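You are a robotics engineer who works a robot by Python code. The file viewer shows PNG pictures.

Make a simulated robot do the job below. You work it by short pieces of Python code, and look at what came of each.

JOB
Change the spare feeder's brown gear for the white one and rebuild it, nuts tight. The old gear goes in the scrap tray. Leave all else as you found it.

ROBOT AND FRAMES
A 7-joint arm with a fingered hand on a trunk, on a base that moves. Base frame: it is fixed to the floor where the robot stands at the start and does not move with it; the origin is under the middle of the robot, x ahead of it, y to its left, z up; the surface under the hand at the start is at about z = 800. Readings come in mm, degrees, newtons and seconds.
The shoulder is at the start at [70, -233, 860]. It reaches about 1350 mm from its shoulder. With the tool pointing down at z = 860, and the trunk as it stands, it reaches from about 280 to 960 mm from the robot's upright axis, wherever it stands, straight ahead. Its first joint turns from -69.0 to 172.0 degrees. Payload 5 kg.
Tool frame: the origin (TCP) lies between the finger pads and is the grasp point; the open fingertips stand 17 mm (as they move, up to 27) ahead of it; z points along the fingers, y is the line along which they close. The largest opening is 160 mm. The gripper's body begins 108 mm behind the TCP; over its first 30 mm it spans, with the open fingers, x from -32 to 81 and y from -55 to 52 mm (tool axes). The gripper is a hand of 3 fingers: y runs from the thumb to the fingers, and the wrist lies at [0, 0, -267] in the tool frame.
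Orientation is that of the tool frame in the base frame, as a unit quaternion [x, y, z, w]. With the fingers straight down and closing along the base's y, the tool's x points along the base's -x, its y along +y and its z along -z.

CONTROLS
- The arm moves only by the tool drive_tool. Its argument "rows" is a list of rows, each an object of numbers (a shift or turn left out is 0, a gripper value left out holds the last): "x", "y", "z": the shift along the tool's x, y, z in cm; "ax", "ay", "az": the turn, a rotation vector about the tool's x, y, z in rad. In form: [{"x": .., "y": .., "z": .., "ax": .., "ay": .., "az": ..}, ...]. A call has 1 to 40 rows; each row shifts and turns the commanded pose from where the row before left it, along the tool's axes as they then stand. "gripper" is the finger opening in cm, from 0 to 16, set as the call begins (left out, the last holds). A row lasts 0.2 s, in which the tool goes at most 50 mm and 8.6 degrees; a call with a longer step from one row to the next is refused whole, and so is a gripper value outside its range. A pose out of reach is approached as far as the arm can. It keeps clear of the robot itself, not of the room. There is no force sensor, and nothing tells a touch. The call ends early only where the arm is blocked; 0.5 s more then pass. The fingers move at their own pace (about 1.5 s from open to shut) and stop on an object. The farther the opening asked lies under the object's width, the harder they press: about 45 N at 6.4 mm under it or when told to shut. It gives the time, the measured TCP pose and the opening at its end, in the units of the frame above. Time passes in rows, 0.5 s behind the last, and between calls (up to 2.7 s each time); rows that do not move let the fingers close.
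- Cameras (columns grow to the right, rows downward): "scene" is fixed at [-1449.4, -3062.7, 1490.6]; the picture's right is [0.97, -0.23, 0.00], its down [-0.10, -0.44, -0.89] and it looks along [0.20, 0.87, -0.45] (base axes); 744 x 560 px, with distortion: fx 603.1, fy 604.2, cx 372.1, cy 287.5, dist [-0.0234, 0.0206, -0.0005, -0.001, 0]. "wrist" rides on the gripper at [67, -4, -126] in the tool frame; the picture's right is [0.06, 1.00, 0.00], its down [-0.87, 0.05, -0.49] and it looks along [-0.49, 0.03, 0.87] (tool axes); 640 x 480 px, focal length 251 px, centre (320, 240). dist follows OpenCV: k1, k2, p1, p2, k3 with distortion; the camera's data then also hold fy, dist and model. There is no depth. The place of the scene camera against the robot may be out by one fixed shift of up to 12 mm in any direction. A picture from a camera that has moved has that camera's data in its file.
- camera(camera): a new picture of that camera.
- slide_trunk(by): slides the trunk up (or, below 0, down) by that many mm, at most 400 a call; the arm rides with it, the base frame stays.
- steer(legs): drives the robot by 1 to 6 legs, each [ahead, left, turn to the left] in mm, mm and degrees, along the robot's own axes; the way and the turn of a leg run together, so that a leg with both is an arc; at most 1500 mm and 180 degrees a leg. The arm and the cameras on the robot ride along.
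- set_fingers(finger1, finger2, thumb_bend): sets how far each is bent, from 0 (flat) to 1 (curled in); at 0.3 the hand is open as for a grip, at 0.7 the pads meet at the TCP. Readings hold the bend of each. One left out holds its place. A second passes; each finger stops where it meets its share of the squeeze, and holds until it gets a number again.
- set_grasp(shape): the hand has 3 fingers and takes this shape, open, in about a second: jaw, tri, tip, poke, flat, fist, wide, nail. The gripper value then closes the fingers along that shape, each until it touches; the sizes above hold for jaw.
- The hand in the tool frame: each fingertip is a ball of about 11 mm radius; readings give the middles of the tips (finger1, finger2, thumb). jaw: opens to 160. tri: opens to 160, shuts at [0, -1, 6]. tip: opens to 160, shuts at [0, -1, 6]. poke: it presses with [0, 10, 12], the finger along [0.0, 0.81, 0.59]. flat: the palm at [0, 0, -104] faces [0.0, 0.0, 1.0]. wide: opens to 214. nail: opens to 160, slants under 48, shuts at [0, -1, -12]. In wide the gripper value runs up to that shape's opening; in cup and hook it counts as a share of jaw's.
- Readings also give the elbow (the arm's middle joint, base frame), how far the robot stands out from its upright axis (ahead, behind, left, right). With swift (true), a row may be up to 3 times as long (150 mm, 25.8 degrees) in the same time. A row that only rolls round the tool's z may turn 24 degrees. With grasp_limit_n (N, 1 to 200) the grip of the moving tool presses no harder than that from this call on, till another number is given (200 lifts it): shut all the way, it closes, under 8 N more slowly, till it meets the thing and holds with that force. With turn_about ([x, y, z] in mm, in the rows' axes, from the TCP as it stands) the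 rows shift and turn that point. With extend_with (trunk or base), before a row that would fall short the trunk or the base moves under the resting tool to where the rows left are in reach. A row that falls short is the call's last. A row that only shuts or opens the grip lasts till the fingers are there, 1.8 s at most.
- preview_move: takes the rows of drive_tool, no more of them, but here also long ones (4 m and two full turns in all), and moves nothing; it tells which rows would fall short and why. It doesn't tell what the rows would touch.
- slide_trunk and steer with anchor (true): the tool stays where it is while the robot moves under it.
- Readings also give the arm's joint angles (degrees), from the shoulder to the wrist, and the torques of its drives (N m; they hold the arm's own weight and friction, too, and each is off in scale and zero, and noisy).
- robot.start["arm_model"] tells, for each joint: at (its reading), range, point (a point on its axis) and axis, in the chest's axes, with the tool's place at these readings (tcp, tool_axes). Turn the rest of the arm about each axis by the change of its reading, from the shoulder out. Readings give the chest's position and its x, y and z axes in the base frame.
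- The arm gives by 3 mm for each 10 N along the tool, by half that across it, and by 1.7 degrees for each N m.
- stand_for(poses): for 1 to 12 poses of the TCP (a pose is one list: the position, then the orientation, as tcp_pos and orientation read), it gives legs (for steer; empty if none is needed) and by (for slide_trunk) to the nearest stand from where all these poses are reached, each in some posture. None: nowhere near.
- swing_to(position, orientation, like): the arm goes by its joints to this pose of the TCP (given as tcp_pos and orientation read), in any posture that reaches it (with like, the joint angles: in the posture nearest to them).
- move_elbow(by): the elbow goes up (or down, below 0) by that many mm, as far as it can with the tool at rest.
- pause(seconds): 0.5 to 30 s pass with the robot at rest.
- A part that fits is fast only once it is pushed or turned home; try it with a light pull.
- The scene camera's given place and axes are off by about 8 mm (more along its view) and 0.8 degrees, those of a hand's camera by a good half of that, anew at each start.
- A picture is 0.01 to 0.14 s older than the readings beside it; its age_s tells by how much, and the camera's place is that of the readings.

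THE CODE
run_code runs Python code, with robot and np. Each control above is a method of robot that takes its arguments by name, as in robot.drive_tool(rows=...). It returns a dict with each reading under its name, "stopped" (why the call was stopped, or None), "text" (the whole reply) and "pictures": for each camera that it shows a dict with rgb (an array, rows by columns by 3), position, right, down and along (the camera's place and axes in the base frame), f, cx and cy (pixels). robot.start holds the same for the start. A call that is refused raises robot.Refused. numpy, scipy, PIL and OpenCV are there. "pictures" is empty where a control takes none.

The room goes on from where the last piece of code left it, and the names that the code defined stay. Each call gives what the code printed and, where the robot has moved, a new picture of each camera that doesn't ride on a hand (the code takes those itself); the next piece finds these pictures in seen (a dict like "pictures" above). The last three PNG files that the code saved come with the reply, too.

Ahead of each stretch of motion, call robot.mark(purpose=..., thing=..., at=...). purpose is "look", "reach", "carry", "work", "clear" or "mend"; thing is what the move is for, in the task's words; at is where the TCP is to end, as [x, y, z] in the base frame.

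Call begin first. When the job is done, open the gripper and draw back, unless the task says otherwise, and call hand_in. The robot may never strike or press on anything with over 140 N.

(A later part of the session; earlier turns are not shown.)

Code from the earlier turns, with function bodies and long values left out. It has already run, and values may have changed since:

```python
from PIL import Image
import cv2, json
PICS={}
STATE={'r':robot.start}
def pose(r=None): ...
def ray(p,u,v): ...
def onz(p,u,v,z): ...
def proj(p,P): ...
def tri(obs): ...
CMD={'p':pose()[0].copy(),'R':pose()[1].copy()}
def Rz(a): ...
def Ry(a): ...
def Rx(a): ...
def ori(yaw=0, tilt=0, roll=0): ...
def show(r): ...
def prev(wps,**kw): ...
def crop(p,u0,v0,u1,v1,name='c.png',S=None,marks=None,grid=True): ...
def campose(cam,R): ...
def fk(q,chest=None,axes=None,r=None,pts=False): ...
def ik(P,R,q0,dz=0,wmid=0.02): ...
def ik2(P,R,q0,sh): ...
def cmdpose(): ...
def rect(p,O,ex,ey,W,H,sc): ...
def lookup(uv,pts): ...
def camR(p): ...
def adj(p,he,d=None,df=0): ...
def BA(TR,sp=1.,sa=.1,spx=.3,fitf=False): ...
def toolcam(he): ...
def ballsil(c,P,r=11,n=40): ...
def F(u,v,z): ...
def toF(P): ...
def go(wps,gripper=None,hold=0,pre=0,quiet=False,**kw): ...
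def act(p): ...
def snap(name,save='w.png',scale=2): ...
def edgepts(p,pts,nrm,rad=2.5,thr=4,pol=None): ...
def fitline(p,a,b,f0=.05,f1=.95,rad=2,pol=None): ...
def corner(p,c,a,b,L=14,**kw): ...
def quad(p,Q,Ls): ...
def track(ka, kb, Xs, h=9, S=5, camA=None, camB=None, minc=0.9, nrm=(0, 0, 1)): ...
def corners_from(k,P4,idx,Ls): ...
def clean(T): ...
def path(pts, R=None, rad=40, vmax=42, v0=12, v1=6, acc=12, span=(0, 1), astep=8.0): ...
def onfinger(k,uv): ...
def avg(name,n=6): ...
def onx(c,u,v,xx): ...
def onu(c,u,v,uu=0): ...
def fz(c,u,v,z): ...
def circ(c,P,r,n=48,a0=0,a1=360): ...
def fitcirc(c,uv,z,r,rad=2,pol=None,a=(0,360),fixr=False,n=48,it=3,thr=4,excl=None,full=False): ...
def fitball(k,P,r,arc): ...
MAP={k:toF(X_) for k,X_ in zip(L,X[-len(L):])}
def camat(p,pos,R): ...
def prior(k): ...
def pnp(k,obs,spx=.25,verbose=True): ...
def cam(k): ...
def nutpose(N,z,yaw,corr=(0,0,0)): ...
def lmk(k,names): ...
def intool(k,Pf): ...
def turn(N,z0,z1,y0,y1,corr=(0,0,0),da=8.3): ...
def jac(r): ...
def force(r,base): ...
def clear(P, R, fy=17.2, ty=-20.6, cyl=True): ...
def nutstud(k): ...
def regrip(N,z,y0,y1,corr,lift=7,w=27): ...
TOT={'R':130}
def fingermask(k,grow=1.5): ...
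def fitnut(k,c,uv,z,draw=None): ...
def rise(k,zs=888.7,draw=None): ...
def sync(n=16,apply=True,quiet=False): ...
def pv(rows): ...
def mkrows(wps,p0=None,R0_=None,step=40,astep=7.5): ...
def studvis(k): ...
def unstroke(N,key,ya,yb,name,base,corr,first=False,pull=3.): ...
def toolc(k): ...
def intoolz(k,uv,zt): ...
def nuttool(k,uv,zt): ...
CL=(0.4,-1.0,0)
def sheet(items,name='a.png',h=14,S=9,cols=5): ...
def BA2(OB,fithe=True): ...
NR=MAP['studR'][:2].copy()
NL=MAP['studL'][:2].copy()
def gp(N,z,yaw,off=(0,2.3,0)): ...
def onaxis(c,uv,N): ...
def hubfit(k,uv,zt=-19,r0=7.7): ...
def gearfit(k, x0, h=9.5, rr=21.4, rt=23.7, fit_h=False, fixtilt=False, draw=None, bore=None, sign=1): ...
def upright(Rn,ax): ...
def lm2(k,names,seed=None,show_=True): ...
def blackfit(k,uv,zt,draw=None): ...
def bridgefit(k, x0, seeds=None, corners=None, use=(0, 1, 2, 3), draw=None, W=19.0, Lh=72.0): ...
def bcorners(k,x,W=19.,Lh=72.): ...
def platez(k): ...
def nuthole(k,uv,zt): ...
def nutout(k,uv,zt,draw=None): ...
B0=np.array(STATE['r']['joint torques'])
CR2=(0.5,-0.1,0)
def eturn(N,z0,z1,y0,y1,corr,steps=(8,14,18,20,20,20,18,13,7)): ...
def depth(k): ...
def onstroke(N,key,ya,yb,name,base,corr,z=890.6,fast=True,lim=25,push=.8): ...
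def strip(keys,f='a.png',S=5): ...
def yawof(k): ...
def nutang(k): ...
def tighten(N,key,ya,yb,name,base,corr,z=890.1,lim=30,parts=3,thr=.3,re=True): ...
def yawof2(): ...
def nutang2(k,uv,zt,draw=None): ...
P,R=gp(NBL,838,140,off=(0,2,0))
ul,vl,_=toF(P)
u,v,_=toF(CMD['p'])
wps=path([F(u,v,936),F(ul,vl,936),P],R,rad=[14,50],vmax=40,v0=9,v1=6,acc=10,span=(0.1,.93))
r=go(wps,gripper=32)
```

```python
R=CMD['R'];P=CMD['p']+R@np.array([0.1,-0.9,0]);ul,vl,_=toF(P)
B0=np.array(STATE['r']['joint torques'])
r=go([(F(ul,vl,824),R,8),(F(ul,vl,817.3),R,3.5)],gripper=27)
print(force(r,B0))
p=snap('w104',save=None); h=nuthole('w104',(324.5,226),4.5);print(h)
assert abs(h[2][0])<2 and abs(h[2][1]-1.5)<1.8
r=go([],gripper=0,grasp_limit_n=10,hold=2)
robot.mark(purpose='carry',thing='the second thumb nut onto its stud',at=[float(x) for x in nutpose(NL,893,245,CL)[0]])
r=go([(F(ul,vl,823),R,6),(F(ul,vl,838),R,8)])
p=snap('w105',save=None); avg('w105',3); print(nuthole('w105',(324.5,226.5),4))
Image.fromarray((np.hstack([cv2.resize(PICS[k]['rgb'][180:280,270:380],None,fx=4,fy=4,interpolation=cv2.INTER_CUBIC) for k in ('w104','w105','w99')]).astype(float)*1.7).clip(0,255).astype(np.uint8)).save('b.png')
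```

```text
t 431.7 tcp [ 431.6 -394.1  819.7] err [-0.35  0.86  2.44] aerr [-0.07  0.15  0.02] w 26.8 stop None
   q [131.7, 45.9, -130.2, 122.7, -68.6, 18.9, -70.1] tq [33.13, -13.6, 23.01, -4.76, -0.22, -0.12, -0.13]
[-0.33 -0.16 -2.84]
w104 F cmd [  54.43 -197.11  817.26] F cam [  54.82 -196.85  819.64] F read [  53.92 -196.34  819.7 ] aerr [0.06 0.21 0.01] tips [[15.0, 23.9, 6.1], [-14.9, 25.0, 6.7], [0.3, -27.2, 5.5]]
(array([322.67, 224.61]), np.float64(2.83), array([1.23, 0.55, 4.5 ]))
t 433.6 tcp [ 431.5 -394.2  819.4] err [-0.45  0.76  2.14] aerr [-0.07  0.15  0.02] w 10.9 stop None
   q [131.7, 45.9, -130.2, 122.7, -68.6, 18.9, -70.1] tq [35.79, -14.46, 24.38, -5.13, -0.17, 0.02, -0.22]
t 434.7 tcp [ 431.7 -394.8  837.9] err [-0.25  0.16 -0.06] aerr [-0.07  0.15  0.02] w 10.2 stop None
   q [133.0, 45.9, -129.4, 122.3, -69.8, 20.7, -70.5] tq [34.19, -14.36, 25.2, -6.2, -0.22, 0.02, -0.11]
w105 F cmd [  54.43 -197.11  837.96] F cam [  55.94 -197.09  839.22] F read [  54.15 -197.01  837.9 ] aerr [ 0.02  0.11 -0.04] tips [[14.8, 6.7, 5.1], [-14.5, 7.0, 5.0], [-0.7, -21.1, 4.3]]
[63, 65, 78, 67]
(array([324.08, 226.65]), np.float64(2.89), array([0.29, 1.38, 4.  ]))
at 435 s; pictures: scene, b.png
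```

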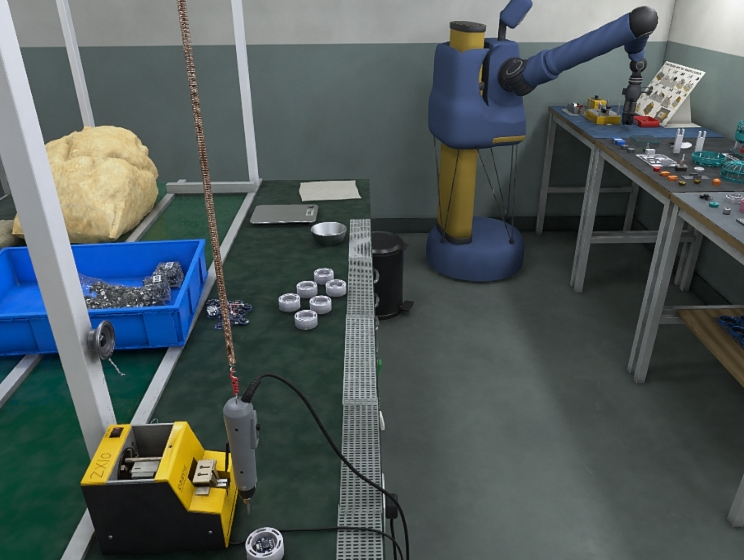

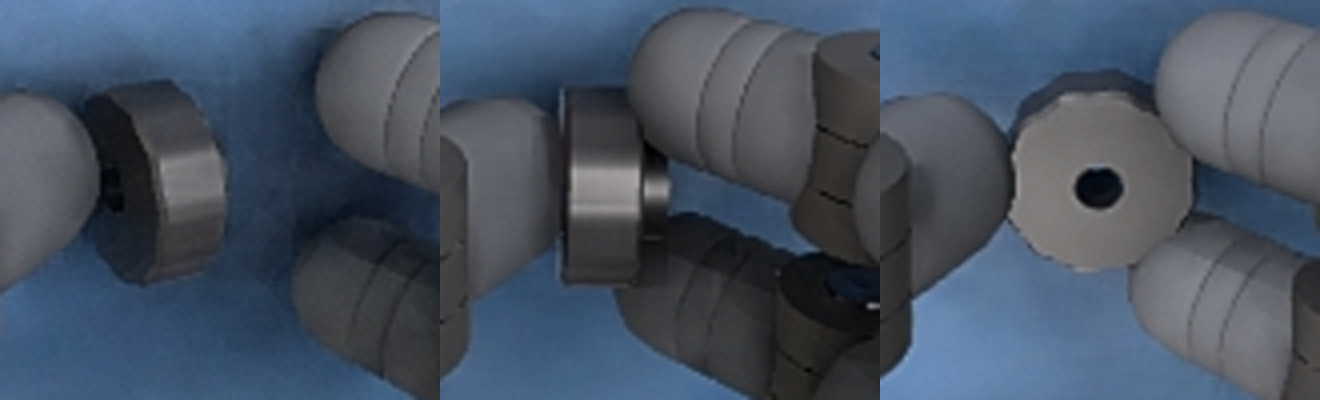

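```python
crop('w105',280,180,370,270,'a.png')
for q in [(301,202),(301,251),(320,203),(319.5,251),(327,217),(327,239)]:
    print(q,intoolz('w105',q,4.5).round(1),intoolz('w105',q,-8).round(1))
print(STATE['r']['fingertips'])
```

```text
(301, 202) [ 13.5 -11.6   4.5] [ 18.3 -10.9  -8. ]
(301, 251) [-16.5 -10.8   4.5] [ -8.6 -10.1  -8. ]
(320, 203) [13.6 -1.7  4.5] [18.4 -2.  -8. ]
(319.5, 251) [-15.8  -0.1   4.5] [-8.  -0.5 -8. ]
(327, 217) [5.9 2.6 4.5] [11.5  1.9 -8. ]
(327, 239) [-7.6  3.6  4.5] [-0.6  2.8 -8. ]
[[14.8, 6.7, 5.1], [-14.5, 7.0, 5.0], [-0.7, -21.1, 4.3]]
at 435 s; pictures: a.png
```

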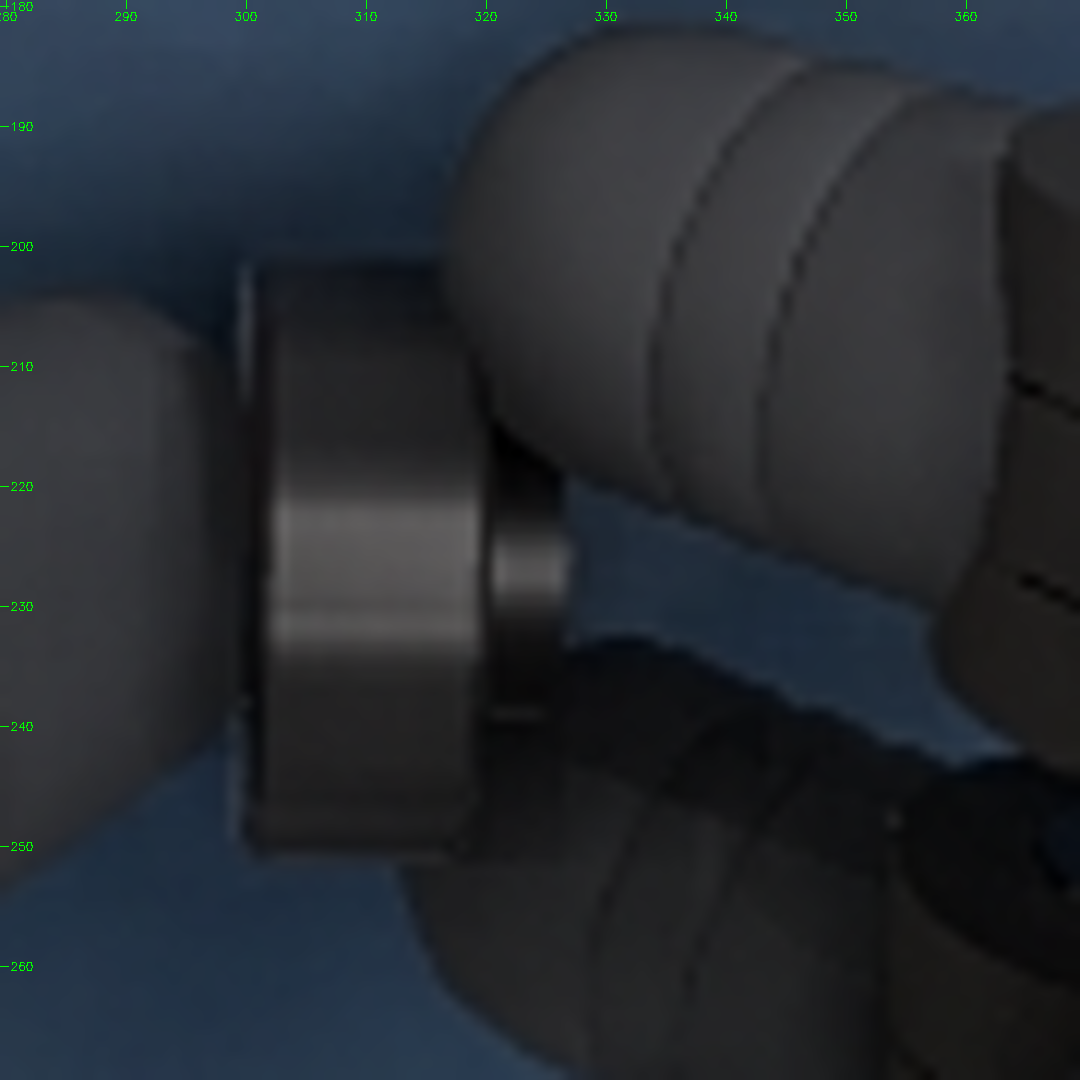

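```python
robot.mark(purpose='mend',thing='the tipped thumb nut: set it back on its collar',at=[float(x) for x in F(ul,vl,818)])
r=go([(F(ul,vl,824),R,7),(F(ul,vl,818.2),R,3)])
print(force(r,B0))
r=go([],gripper=40,hold=3,grasp_limit_n=10)
p=snap('w106',save=None); avg('w106',2)
crop('w106',250,160,400,300,'a.png')
```

```text
t 435.9 tcp [ 431.  -393.8  819.5] err [-0.95  1.16  1.34] aerr [ 0.04  0.11 -0.13] w 10.2 stop None
   q [131.6, 45.8, -130.2, 122.7, -68.5, 18.8, -69.9] tq [33.31, -13.47, 22.99, -4.77, -0.06, -0.14, -0.18]
[-0.18  0.25 -3.03]
t 437.8 tcp [ 430.9 -394.3  817.4] err [-1.05  0.66 -0.76] aerr [0.04 0.11 0.02] w 37.2 stop None
   q [131.5, 45.8, -130.2, 122.7, -68.5, 18.8, -69.9] tq [34.2, -13.74, 24.78, -5.25, -0.17, -0.03, -0.14]
w106 F cmd [  54.43 -197.11  818.16] F cam [  52.76 -195.53  818.76] F read [  53.27 -196.67  817.4 ] aerr [-0.04  0.2  -0.02] tips [[14.3, 23.2, 5.4], [-14.7, 23.8, 5.7], [0.5, -28.6, 3.0]]
[65, 68, 74]
at 438 s; pictures: scene, a.png
```

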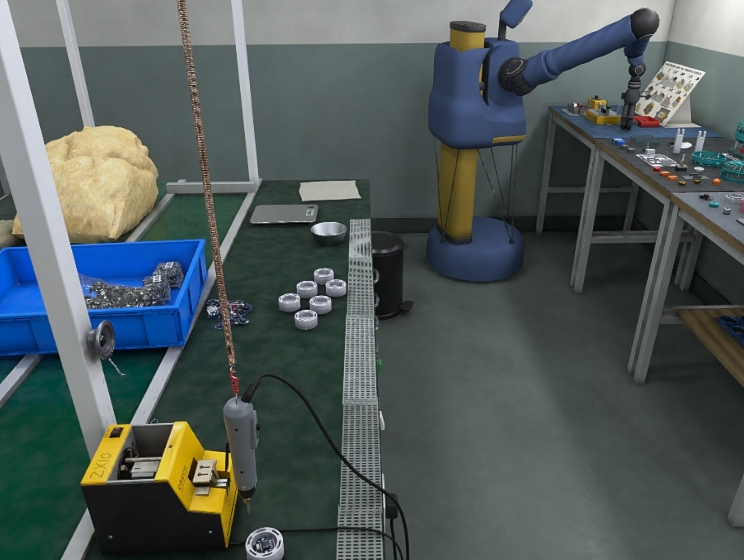

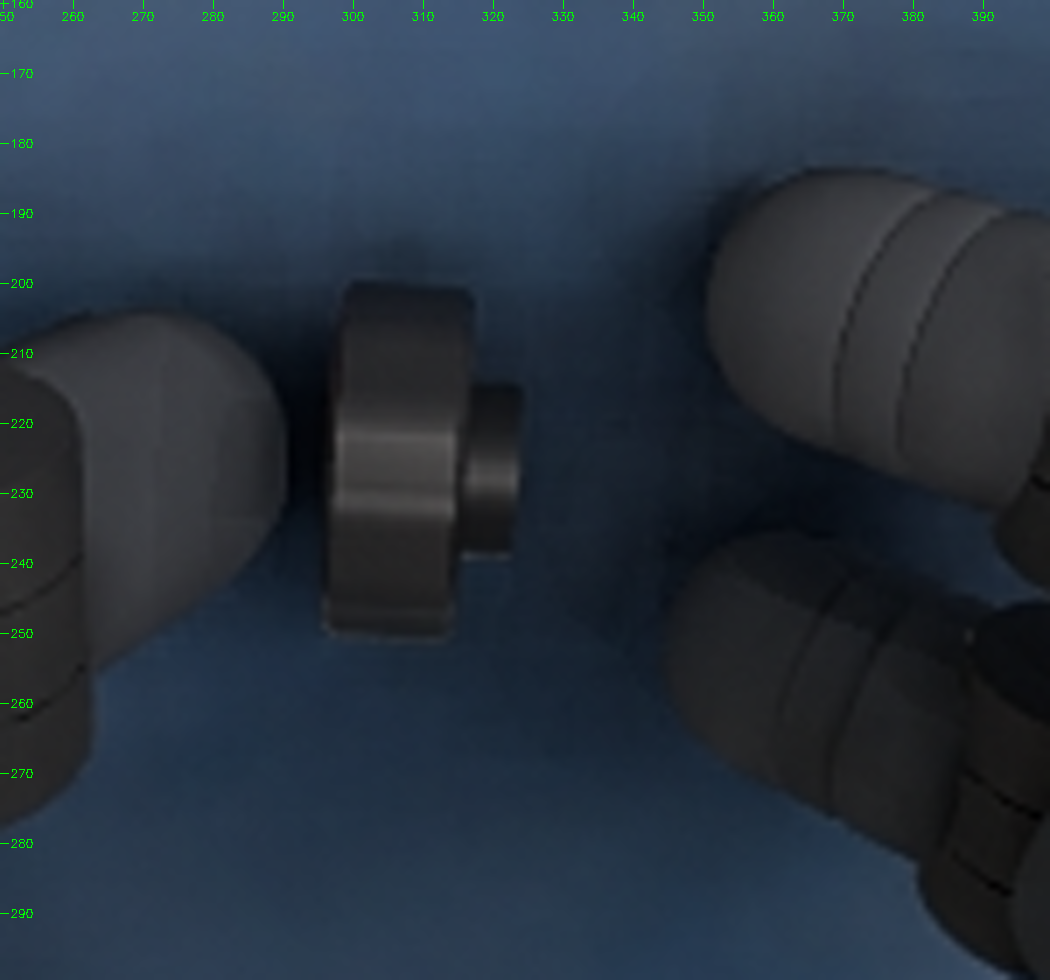

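```python
P0=CMD['p'].copy();ey=R[:,1];ex_=R[:,0]
r=go([(P0+[0,0,5],R),(P0+[0,0,9.5]+ey*2,R),(P0+[0,0,9.5]+ey*8,R,3),(P0+[0,0,9.5]+ey*19,R,2.2)],gripper=46,grasp_limit_n=30,hold=2)
p=snap('w107',save=None); avg('w107',2)
crop('w107',250,160,400,300,'a.png')
```

```text
t 440.1 tcp [ 420.  -408.9  828.5] err [0.27 0.61 0.84] aerr [0.04 0.11 0.02] w 47.5 stop None
   q [133.1, 48.0, -130.4, 123.8, -70.1, 19.3, -71.2] tq [33.05, -15.24, 24.13, -5.57, -0.08, -0.03, -0.25]
w107 F cmd [  45.3  -213.78  827.66] F cam [  45.93 -213.62  828.61] F read [  45.44 -213.13  828.5 ] aerr [ 0.13  0.23 -0.03] tips [[14.8, 34.2, 5.4], [-15.3, 34.4, 6.6], [0.0, -35.3, 4.0]]
[67, 68, 72]
at 440 s; pictures: scene, a.png
```

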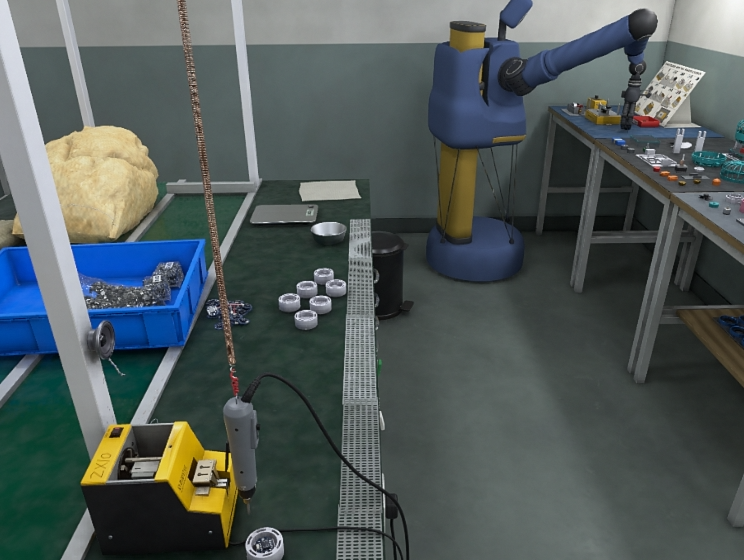

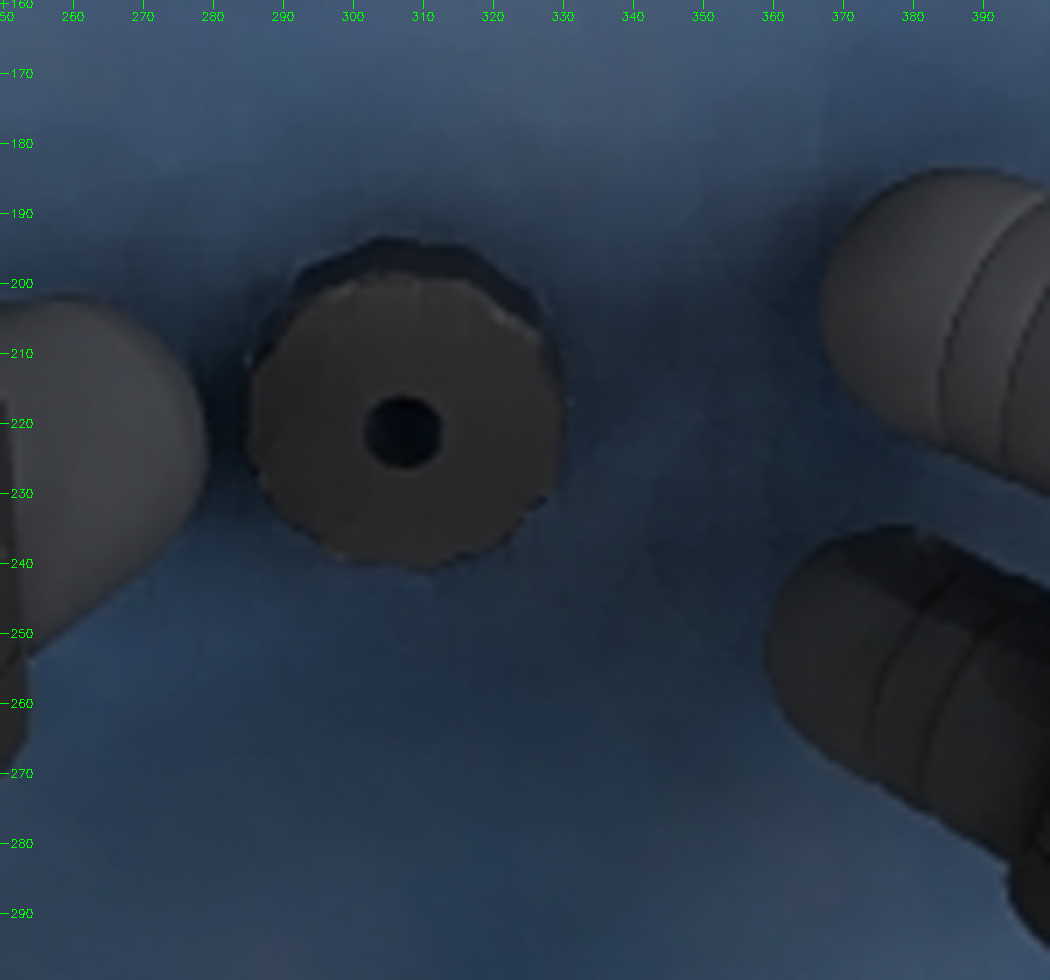

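```python
h=nuthole('w107',(307.3,221.3),13.8);print(h)
robot.mark(purpose='reach',thing='the second thumb nut',at=[float(x) for x in CMD['p']+R@np.array([h[2][0]-.3,h[2][1]-1.8,10])])
P=CMD['p']+R@np.array([h[2][0]-.3,h[2][1]-1.8,0]);ul,vl,_=toF(P)
r=go([(F(ul,vl,826),R,6),(F(ul,vl,818.3),R,4)],gripper=34)
print(force(r,B0))
p=snap('w108',save=None); avg('w108',2); print(nuthole('w108',(324.5,226),4.5))
crop('w108',250,160,400,300,'a.png')
```

```text
(array([307.13, 221.38]), np.float64(3.25), array([-1.79, -8.25, 13.8 ]))
t 441.4 tcp [ 424.4 -398.6  819.5] err [-0.15  1.9   1.24] aerr [0.04 0.11 0.02] w 33.7 stop None
   q [132.4, 46.7, -130.6, 123.6, -68.8, 18.8, -70.0] tq [33.22, -13.31, 24.18, -4.92, -0.19, -0.1, -0.14]
[-0.4  -0.03 -1.41]
w108 F cmd [  48.26 -204.    818.26] F cam [  47.12 -202.46  819.51] F read [  47.74 -202.16  819.5 ] aerr [ 0.06  0.28 -0.01] tips [[14.8, 27.1, 5.1], [-14.9, 27.2, 6.2], [-0.1, -29.4, 5.0]]
[72, 69, 68]
(array([326.73, 223.92]), np.float64(3.25), array([1.79, 2.73, 4.5 ]))
at 441 s; pictures: scene, a.png
```

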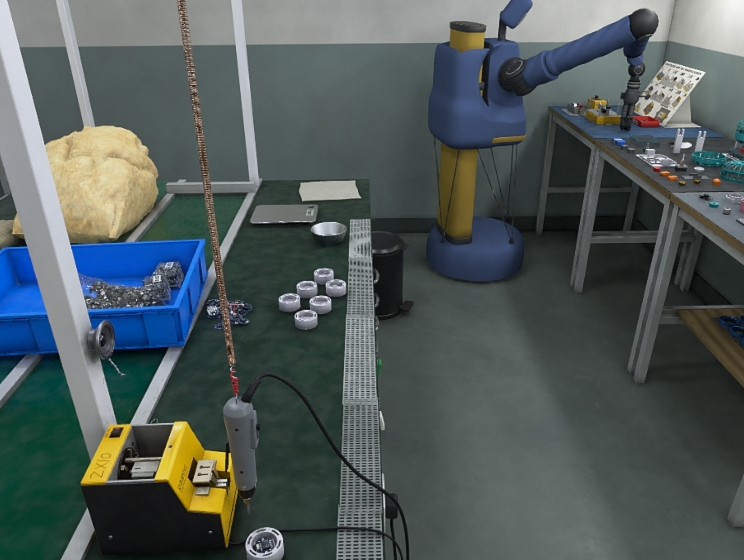

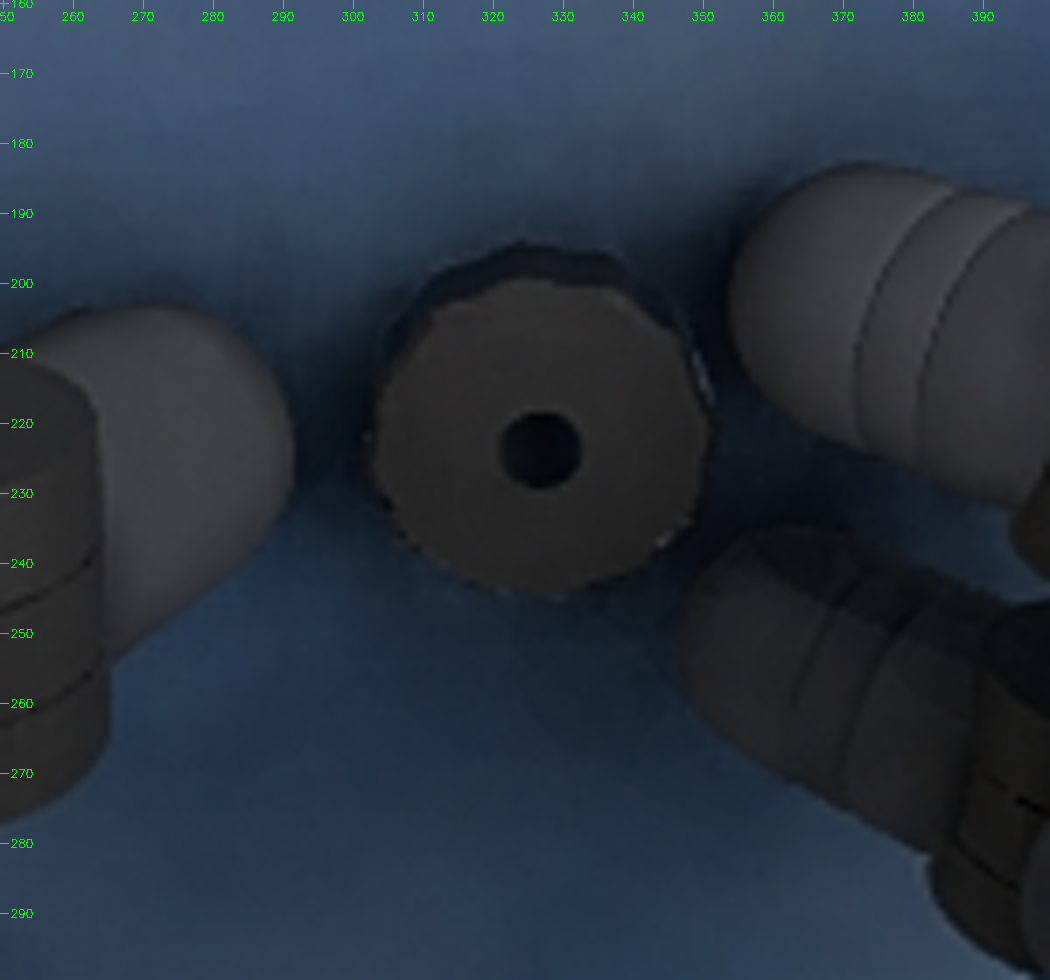

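```python
P=CMD['p']+R@np.array([1.3,0.9,0]);ul,vl,_=toF(P)
r=go([(F(ul,vl,818.3),R),(F(ul,vl,818.3),R),(F(ul,vl,817.5),R)],gripper=0,grasp_limit_n=10,hold=3)
p=snap('w109',save=None); avg('w109',2); print(nuthole('w109',(324.5,226),4.5))
crop('w109',250,160,400,300,'a.png')
```

```text
t 442.8 tcp [ 424.  -402.2  818.9] err [-0.97 -0.18  1.44] aerr [0.15 0.07 0.02] w 17.4 stop None
   q [132.3, 46.9, -130.6, 123.6, -68.8, 18.6, -70.3] tq [32.1, -13.08, 21.34, -4.4, -0.48, -0.17, -0.13]
w109 F cmd [  48.97 -205.41  817.46] F cam [  48.19 -205.24  818.32] F read [  48.05 -205.77  818.9 ] aerr [0.05 0.09 0.02] tips [[15.5, 20.5, 5.8], [-15.5, 18.0, 5.8], [0.2, -19.8, 5.1]]
[66, 73, 68]
(array([326.13, 225.8 ]), np.float64(3.27), array([0.63, 2.49, 4.5 ]))
at 443 s; pictures: scene, a.png
```

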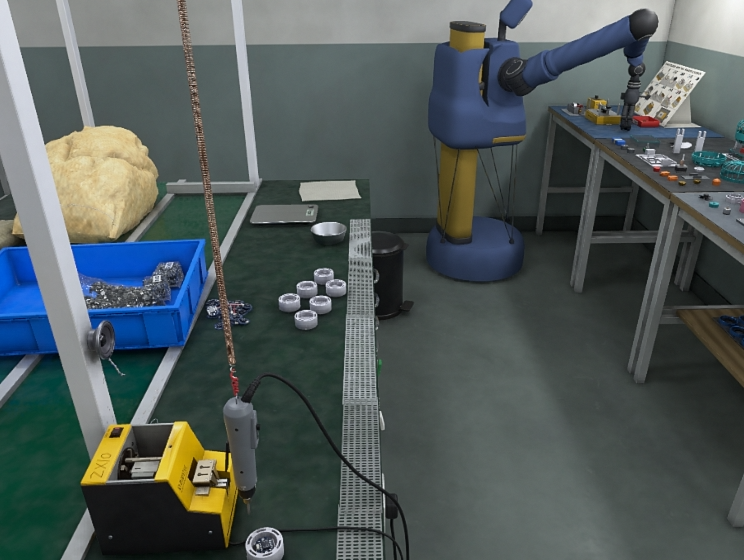

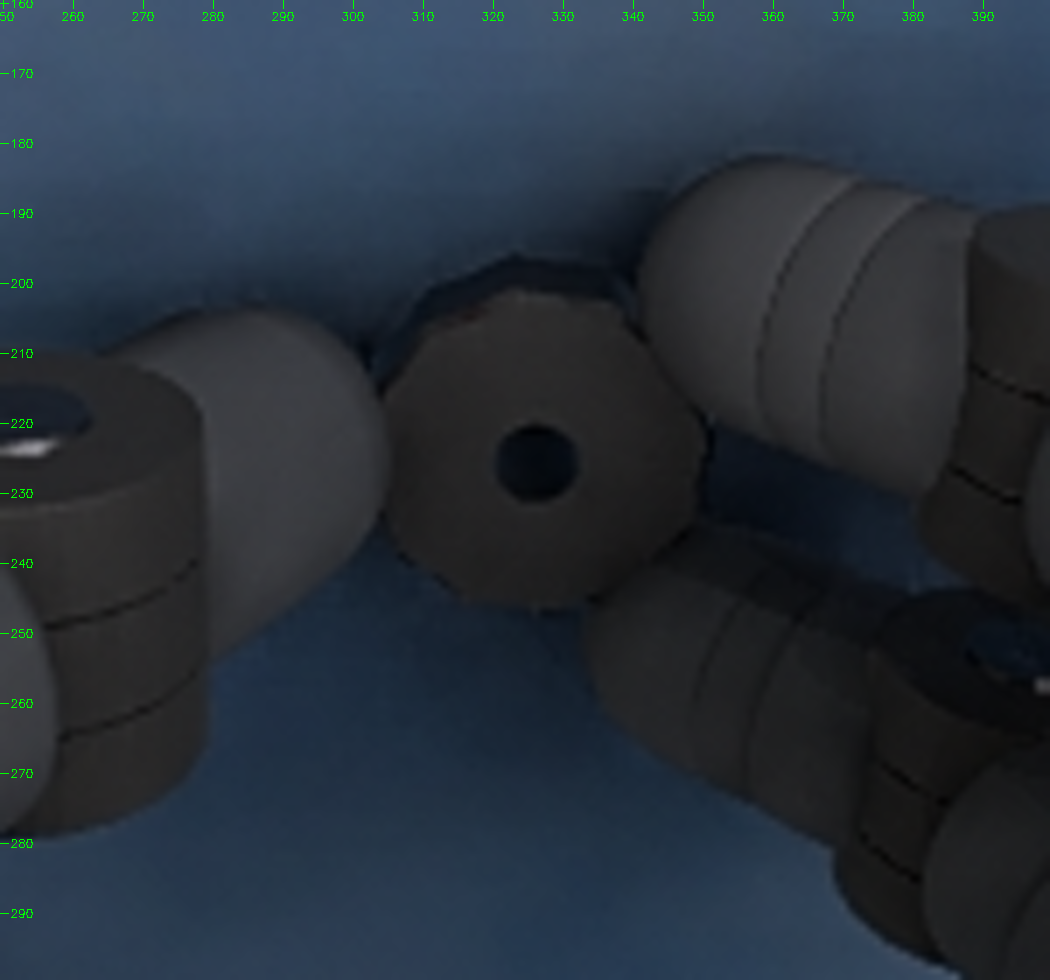

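```python
robot.mark(purpose='carry',thing='the second thumb nut onto its stud',at=[float(x) for x in nutpose(NL,893,245,CL)[0]])
r=go([(F(ul,vl,823),R,6),(F(ul,vl,838),R,8)])
p=snap('w110',save=None); avg('w110',3); h=nuthole('w110',(326,226),4);print(h)
crop('w110',250,160,400,300,'a.png')
R2=ori(245);P=F(NL[0]+.4,NL[1]-.6,909)-R2@np.array([h[2][0],h[2][1],0]);u,v,_=toF(P);print(u,v)
wps=path([F(ul,vl,936),F(u,v,936),P],R2,rad=[50,20],vmax=34,v0=10,v1=5,acc=9,span=(0.03,.9))
print([toF(w[0]).round(0).tolist() for w in wps]);prev(wps)
print([round(clear(w[0]+[0,0,1],w[1]),1) for w in wps])
```

```text
t 443.9 tcp [ 423.9 -404.8  838.4] err [-1.07 -2.78  0.44] aerr [0.04 0.11 0.02] w 17.4 stop None
   q [133.8, 47.1, -129.9, 123.3, -70.2, 20.5, -70.9] tq [33.12, -15.2, 23.91, -5.62, -0.07, 0.08, -0.23]
w110 F cmd [  48.97 -205.41  837.96] F cam [  47.71 -208.13  840.15] F read [  48.46 -208.34  838.4 ] aerr [0.07 0.22 0.1 ] tips [[15.5, 20.5, 5.8], [-15.5, 18.0, 5.8], [0.2, -19.8, 5.1]]
[64, 67, 69, 70]
(array([326.23, 225.82]), np.float64(3.28), array([0.87, 2.52, 4.  ]))
-1.5150915987660132 55.409558158772626
[[49.0, -205.0, 847.0], [49.0, -205.0, 865.0], [49.0, -205.0, 888.0], [48.0, -201.0, 911.0], [45.0, -187.0, 928.0], [41.0, -166.0, 935.0], [37.0, -144.0, 936.0], [33.0, -122.0, 936.0], [28.0, -99.0, 936.0], [24.0, -77.0, 936.0], [20.0, -54.0, 936.0], [15.0, -32.0, 936.0], [11.0, -9.0, 936.0], [7.0, 13.0, 936.0], [2.0, 35.0, 936.0], [-1.0, 53.0, 927.0], [-2.0, 55.0, 914.0], [-2.0, 55.0, 909.0]]
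18 every row is in reach
fingertips at the last pose, as now bent (base frame): [[451.0, -131.0, 903.0], [437.0, -158.0, 903.0], [408.0, -128.0, 904.0]]
[np.float64(84.8), np.float64(83.7), np.float64(84.0), np.float64(86.3), np.float64(81.0), np.float64(66.6), np.float64(50.1), np.float64(37.2), np.float64(32.4), np.float64(20.8), np.float64(23.4), np.float64(33.0), np.float64(40.0), np.float64(55.1), np.float64(41.0), np.float64(26.2), np.float64(13.9), np.float64(10.2)]
at 444 s; pictures: scene, a.png
```

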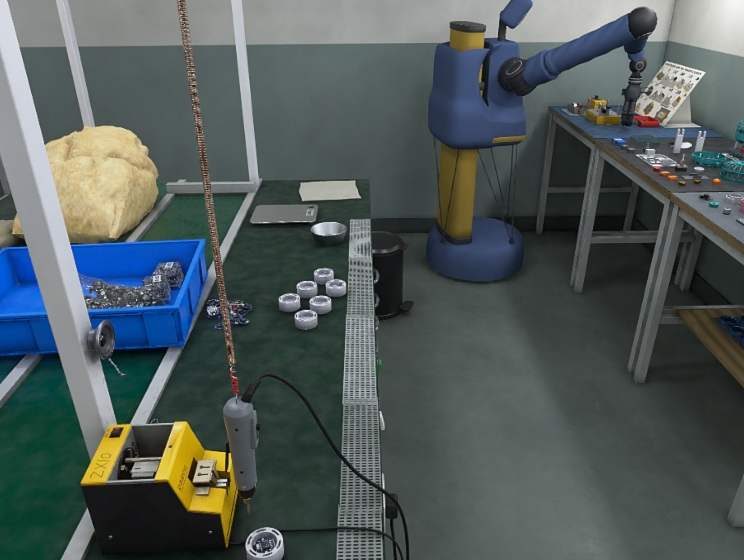

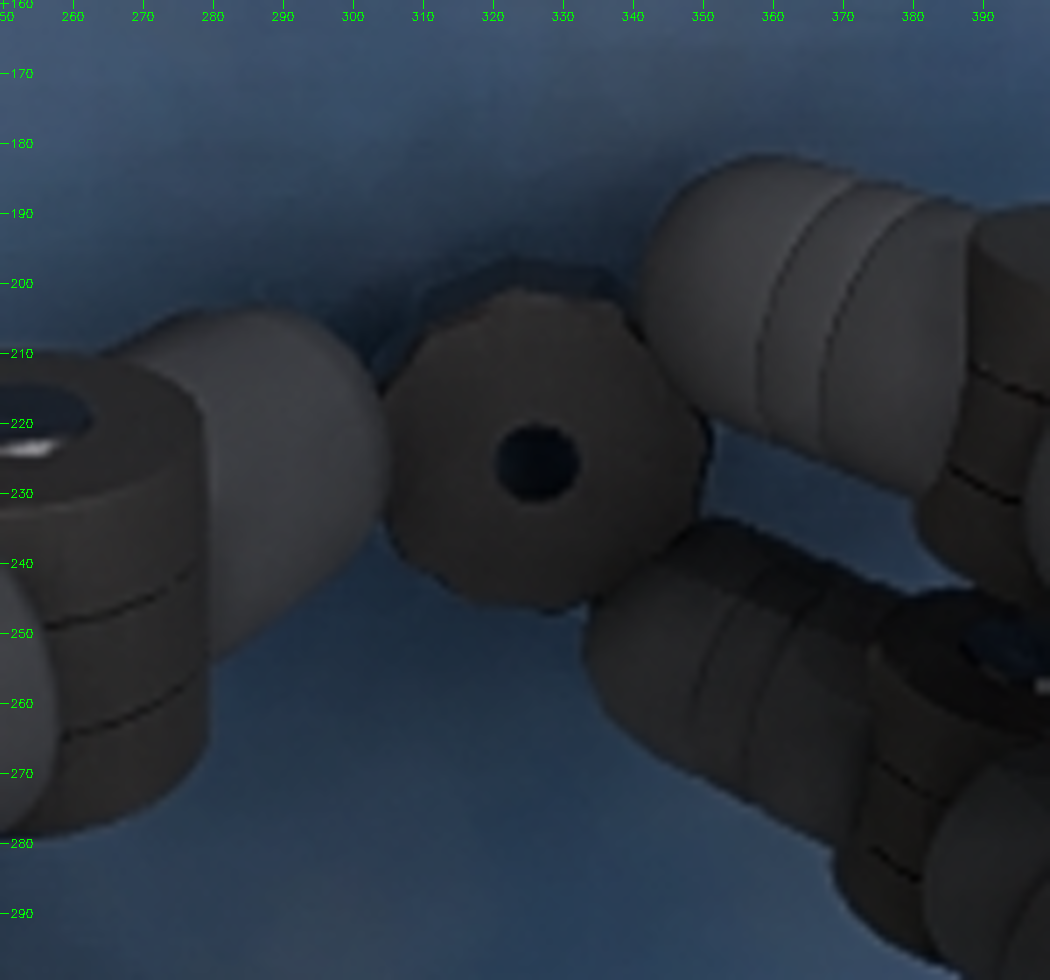

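```python
r=go(wps,hold=1)
p=snap('w111'); avg('w111',3); h=nuthole('w111',(326.2,225.8),4);print(h)
c=cam('w111')
names=['pinFL','pinNL','pinFR','pinNR','axB','axK','studR','rivL']
sheet([('w111',n,proj(c,F(*MAP[n]))[0]) for n in names],'a.png',cols=4,S=11)
```

```text
t 448.0 tcp [ 425.4 -136.9  910.1] err [-1.2  -0.5   1.13] aerr [ 0.1   0.06 -0.  ] w 17.4 stop None
   q [134.9, 21.4, -120.3, 118.2, -60.0, 30.7, -151.6] tq [37.02, -3.6, 21.87, -8.98, 0.04, -0.09, -0.15]
w111 F cmd [ -1.48  55.38 908.97] F cam [ -1.36  56.38 910.47] F read [ -2.56  54.66 910.1 ] aerr [0.04 0.04 0.05] tips [[15.5, 20.5, 5.8], [-15.5, 18.0, 5.8], [0.2, -19.8, 5.1]]
[70, 62, 66, 67]
(array([326.4 , 225.99]), np.float64(3.17), array([0.78, 2.62, 4.  ]))
at 448 s; pictures: scene, w.png, a.png
```

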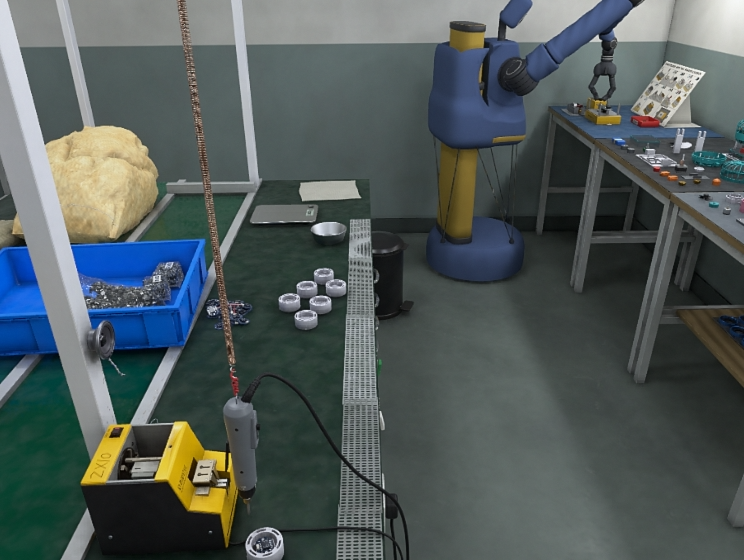

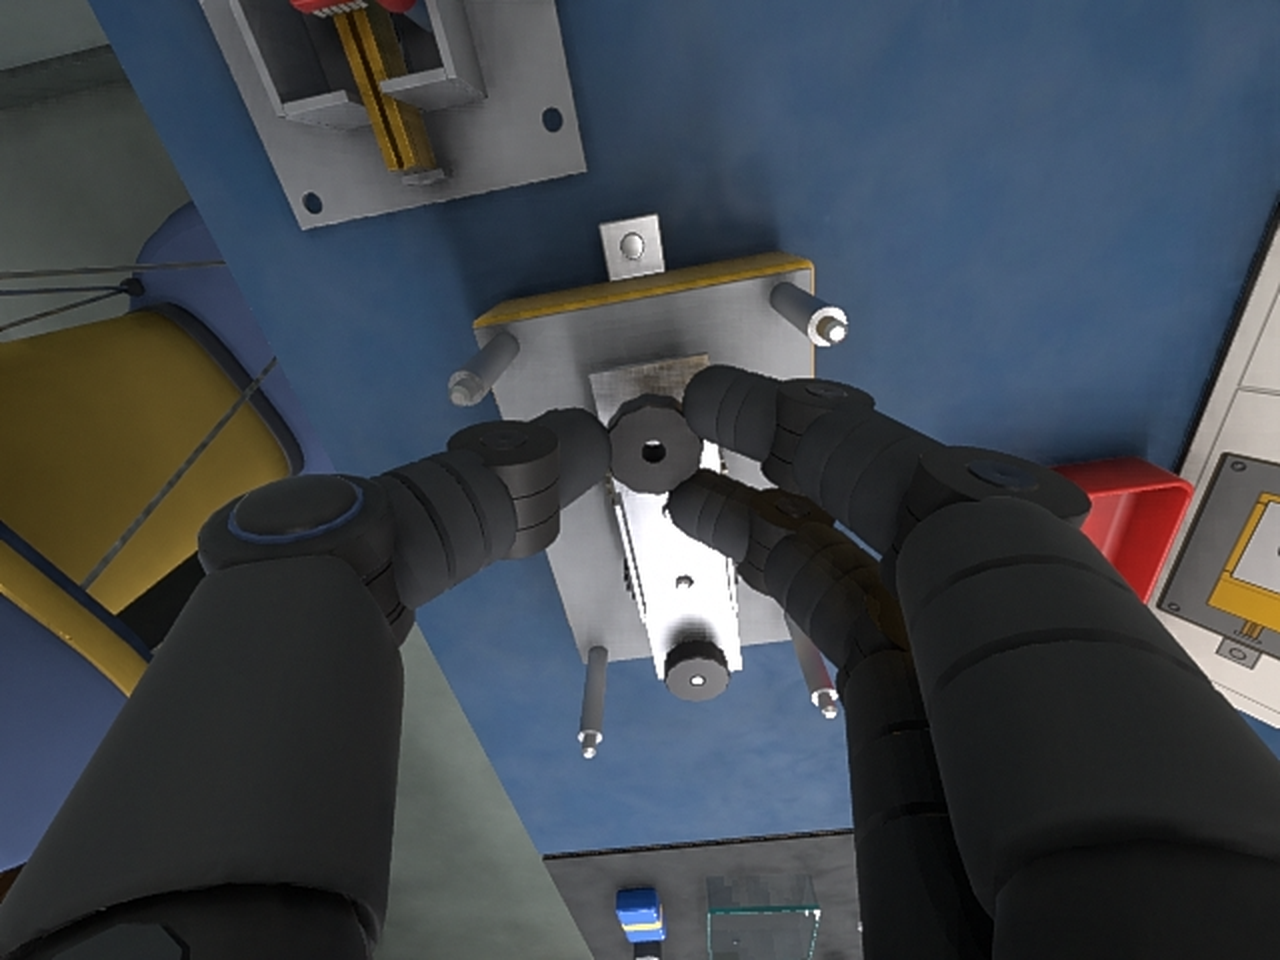

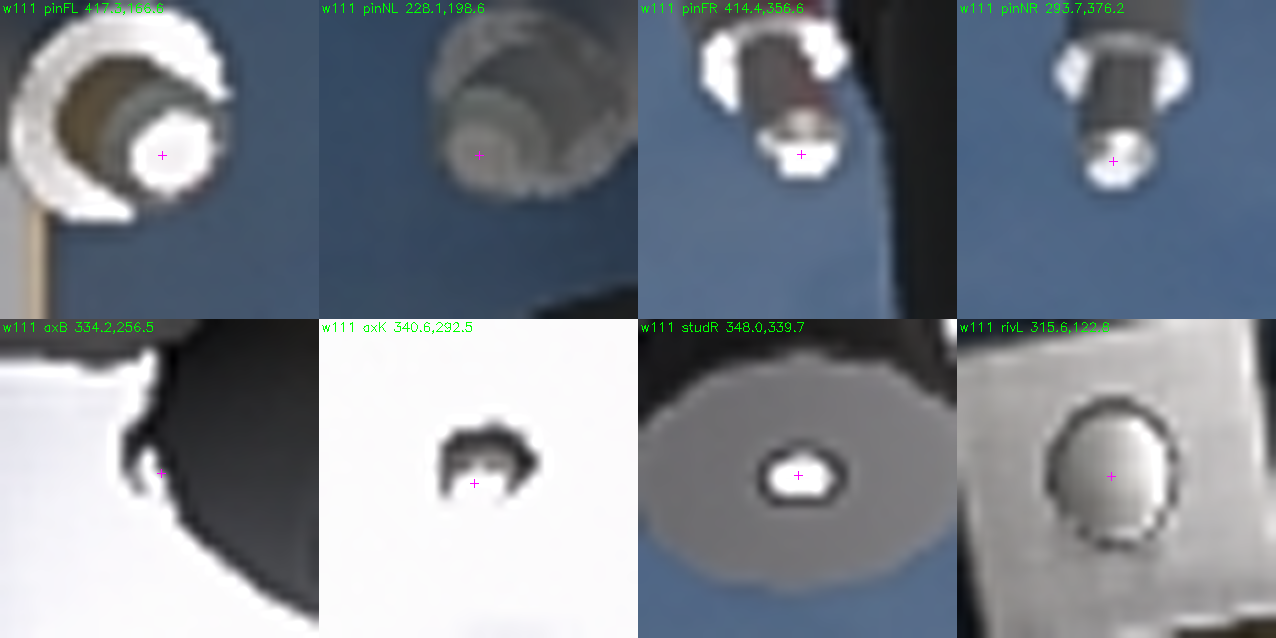

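```python
c=cam('w111');pr=lambda n:proj(c,F(*MAP[n]))[0]
obs=dict(pinFL=pr('pinFL')+np.array([172-162,152-155])/11,pinNL=pr('pinNL')+np.array([481-479,159-155])/11,pinFR=pr('pinFR')+np.array([805-801,162-154])/11,pinNR=pr('pinNR')+np.array([1114-1113,172-161])/11,studR=pr('studR')+np.array([802-798,477-475])/11,rivL=pr('rivL')+np.array([1115-1111,475-476])/11)
pnp('w111',[(MAP[n],np.array(q)) for n,q in obs.items()])
print(intool('w111',MAP['studL']),h[2])
```

```text
w111 pnp F [ -2.23  55.42 909.72] true-cmd [-0.75  0.04  0.75] ang [0.09 0.04 0.03] d [-0.28 -0.04 -0.57  0.03 -0.03  0.01] res px 0.36
[ 1.48  2.71 22.03] [0.78 2.62 4.  ]
at 448 s; pictures: none, as the robot has not moved
```

```python
u,v,z=toF(CMD['p']);u+=.2;v+=.45
B0=np.array(STATE['r']['joint torques'])
r=go([(F(u,v,906.5),R2,2.5),(F(u,v,901),R2,1.5),(F(u,v,897),R2,2.5)])
print(force(r,B0))
p=snap('w112',save=None); print(nuthole('w112',(326.3,226),4))
crop('w112',270,170,390,290,'a.png')
```

```text
t 450.0 tcp [ 425.8 -135.8  897. ] err [-1.11  0.19  0.03] aerr [ 0.1   0.06 -0.06] w 17.4 stop None
   q [133.9, 21.3, -120.5, 118.4, -59.7, 29.5, -151.3] tq [38.27, -4.08, 21.82, -9.13, 0.07, -0.19, -0.21]
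[0.3  0.19 0.57]
w112 F cmd [ -1.26  55.84 896.97] F cam [ -0.8   57.34 896.77] F read [ -2.38  55.82 897.  ] aerr [0.12 0.02 0.13] tips [[15.5, 20.5, 5.8], [-15.5, 18.0, 5.8], [0.2, -19.8, 5.1]]
(array([326.41, 225.86]), np.float64(3.28), array([0.85, 2.62, 4.  ]))
at 450 s; pictures: scene, a.png
```

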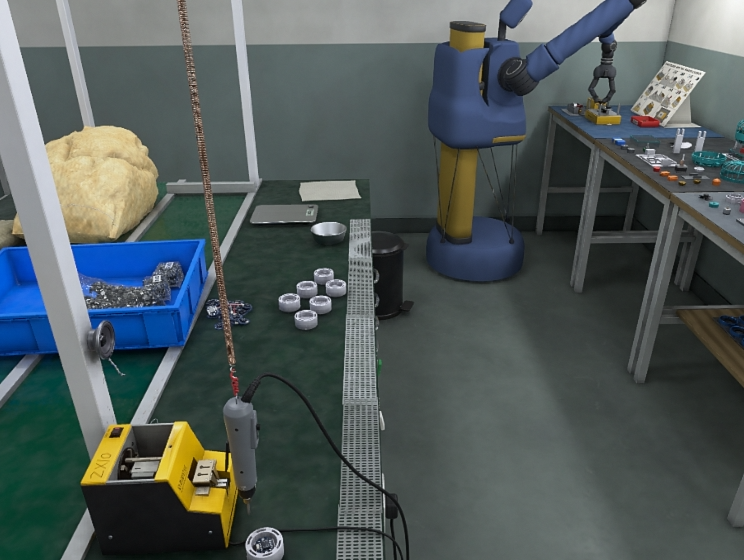

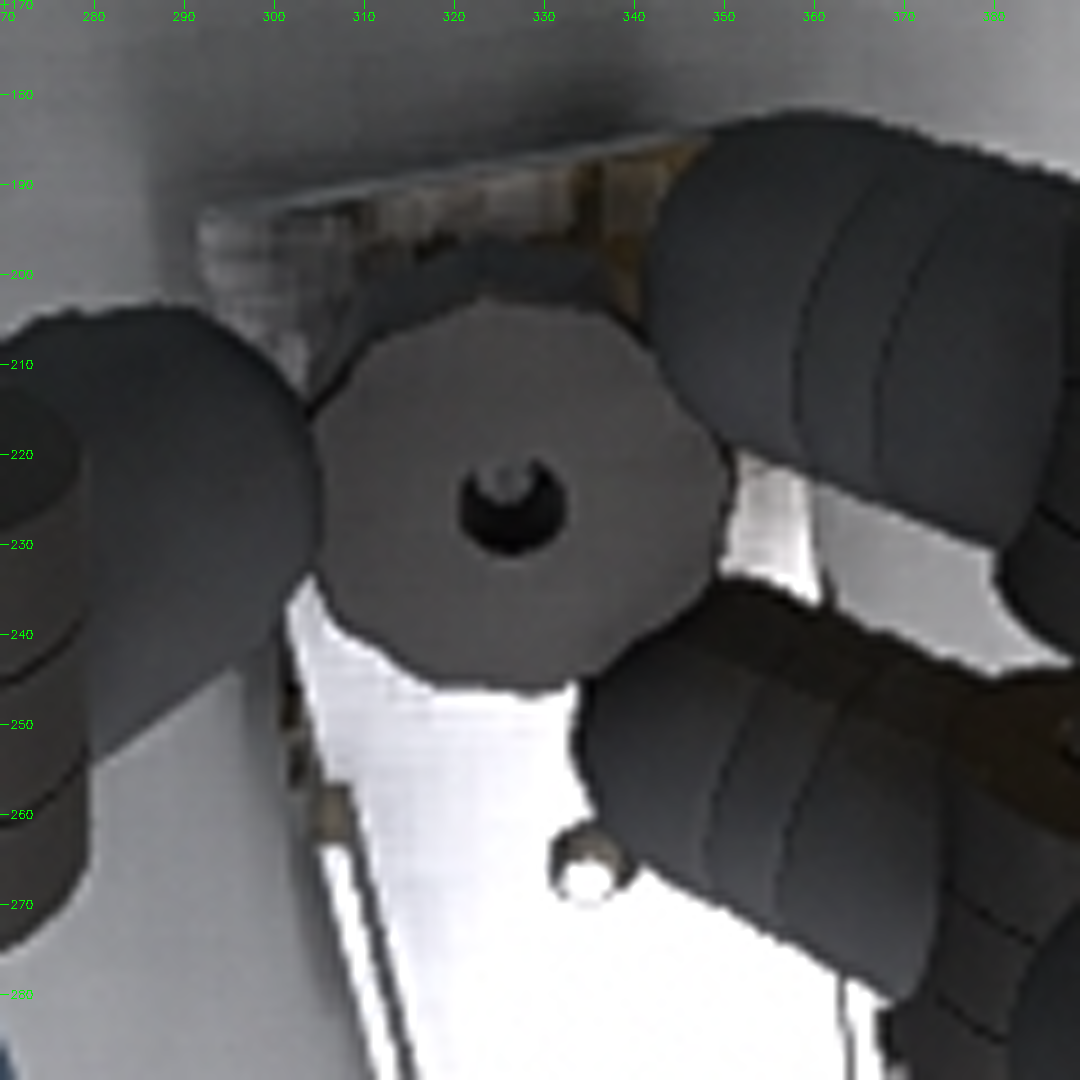

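```python
robot.mark(purpose='work',thing='the second thumb nut: screw it on',at=[float(x) for x in nutpose(NL,890,95,CL)[0]])
CL2=(0.5,-0.7,0)
wps=[nutpose(NL,894.8,245,CL),nutpose(NL,893.0,245,CL)]+turn(NL,893.0,892.6,245,95,CL2)
r=go(wps,gripper=0,grasp_limit_n=18)
TOT['Lon']=150
print(force(r,B0))
p=snap('l1',save=None)
try: depth('l1')
except Exception as e: print(e)
strip(['l1'])
```

```text
t 454.6 tcp [ 431.5 -135.9  894.6] err [-0.2   0.68  2.03] aerr [ 0.25 -0.07  0.11] w 17.3 stop None
   q [125.5, 24.5, -110.1, 117.1, -71.1, 26.2, -4.1] tq [37.77, -3.76, 21.03, -6.82, -0.75, 0.07, -0.2]
[-0.36 -2.4  -0.35]
l1 F cmd [  3.56  56.21 892.57] F cam [  3.17  57.51 894.38] F read [  3.23  56.83 894.6 ] aerr [ 0.25 -0.05  0.16] tips [[15.8, 19.1, 6.1], [-15.5, 18.0, 5.8], [0.2, -19.8, 5.1]]
l1 stud [326.24 224.53] 1.95 hole [326.4  227.35] d [0.16 2.82]
at 455 s; pictures: scene, a.png
```

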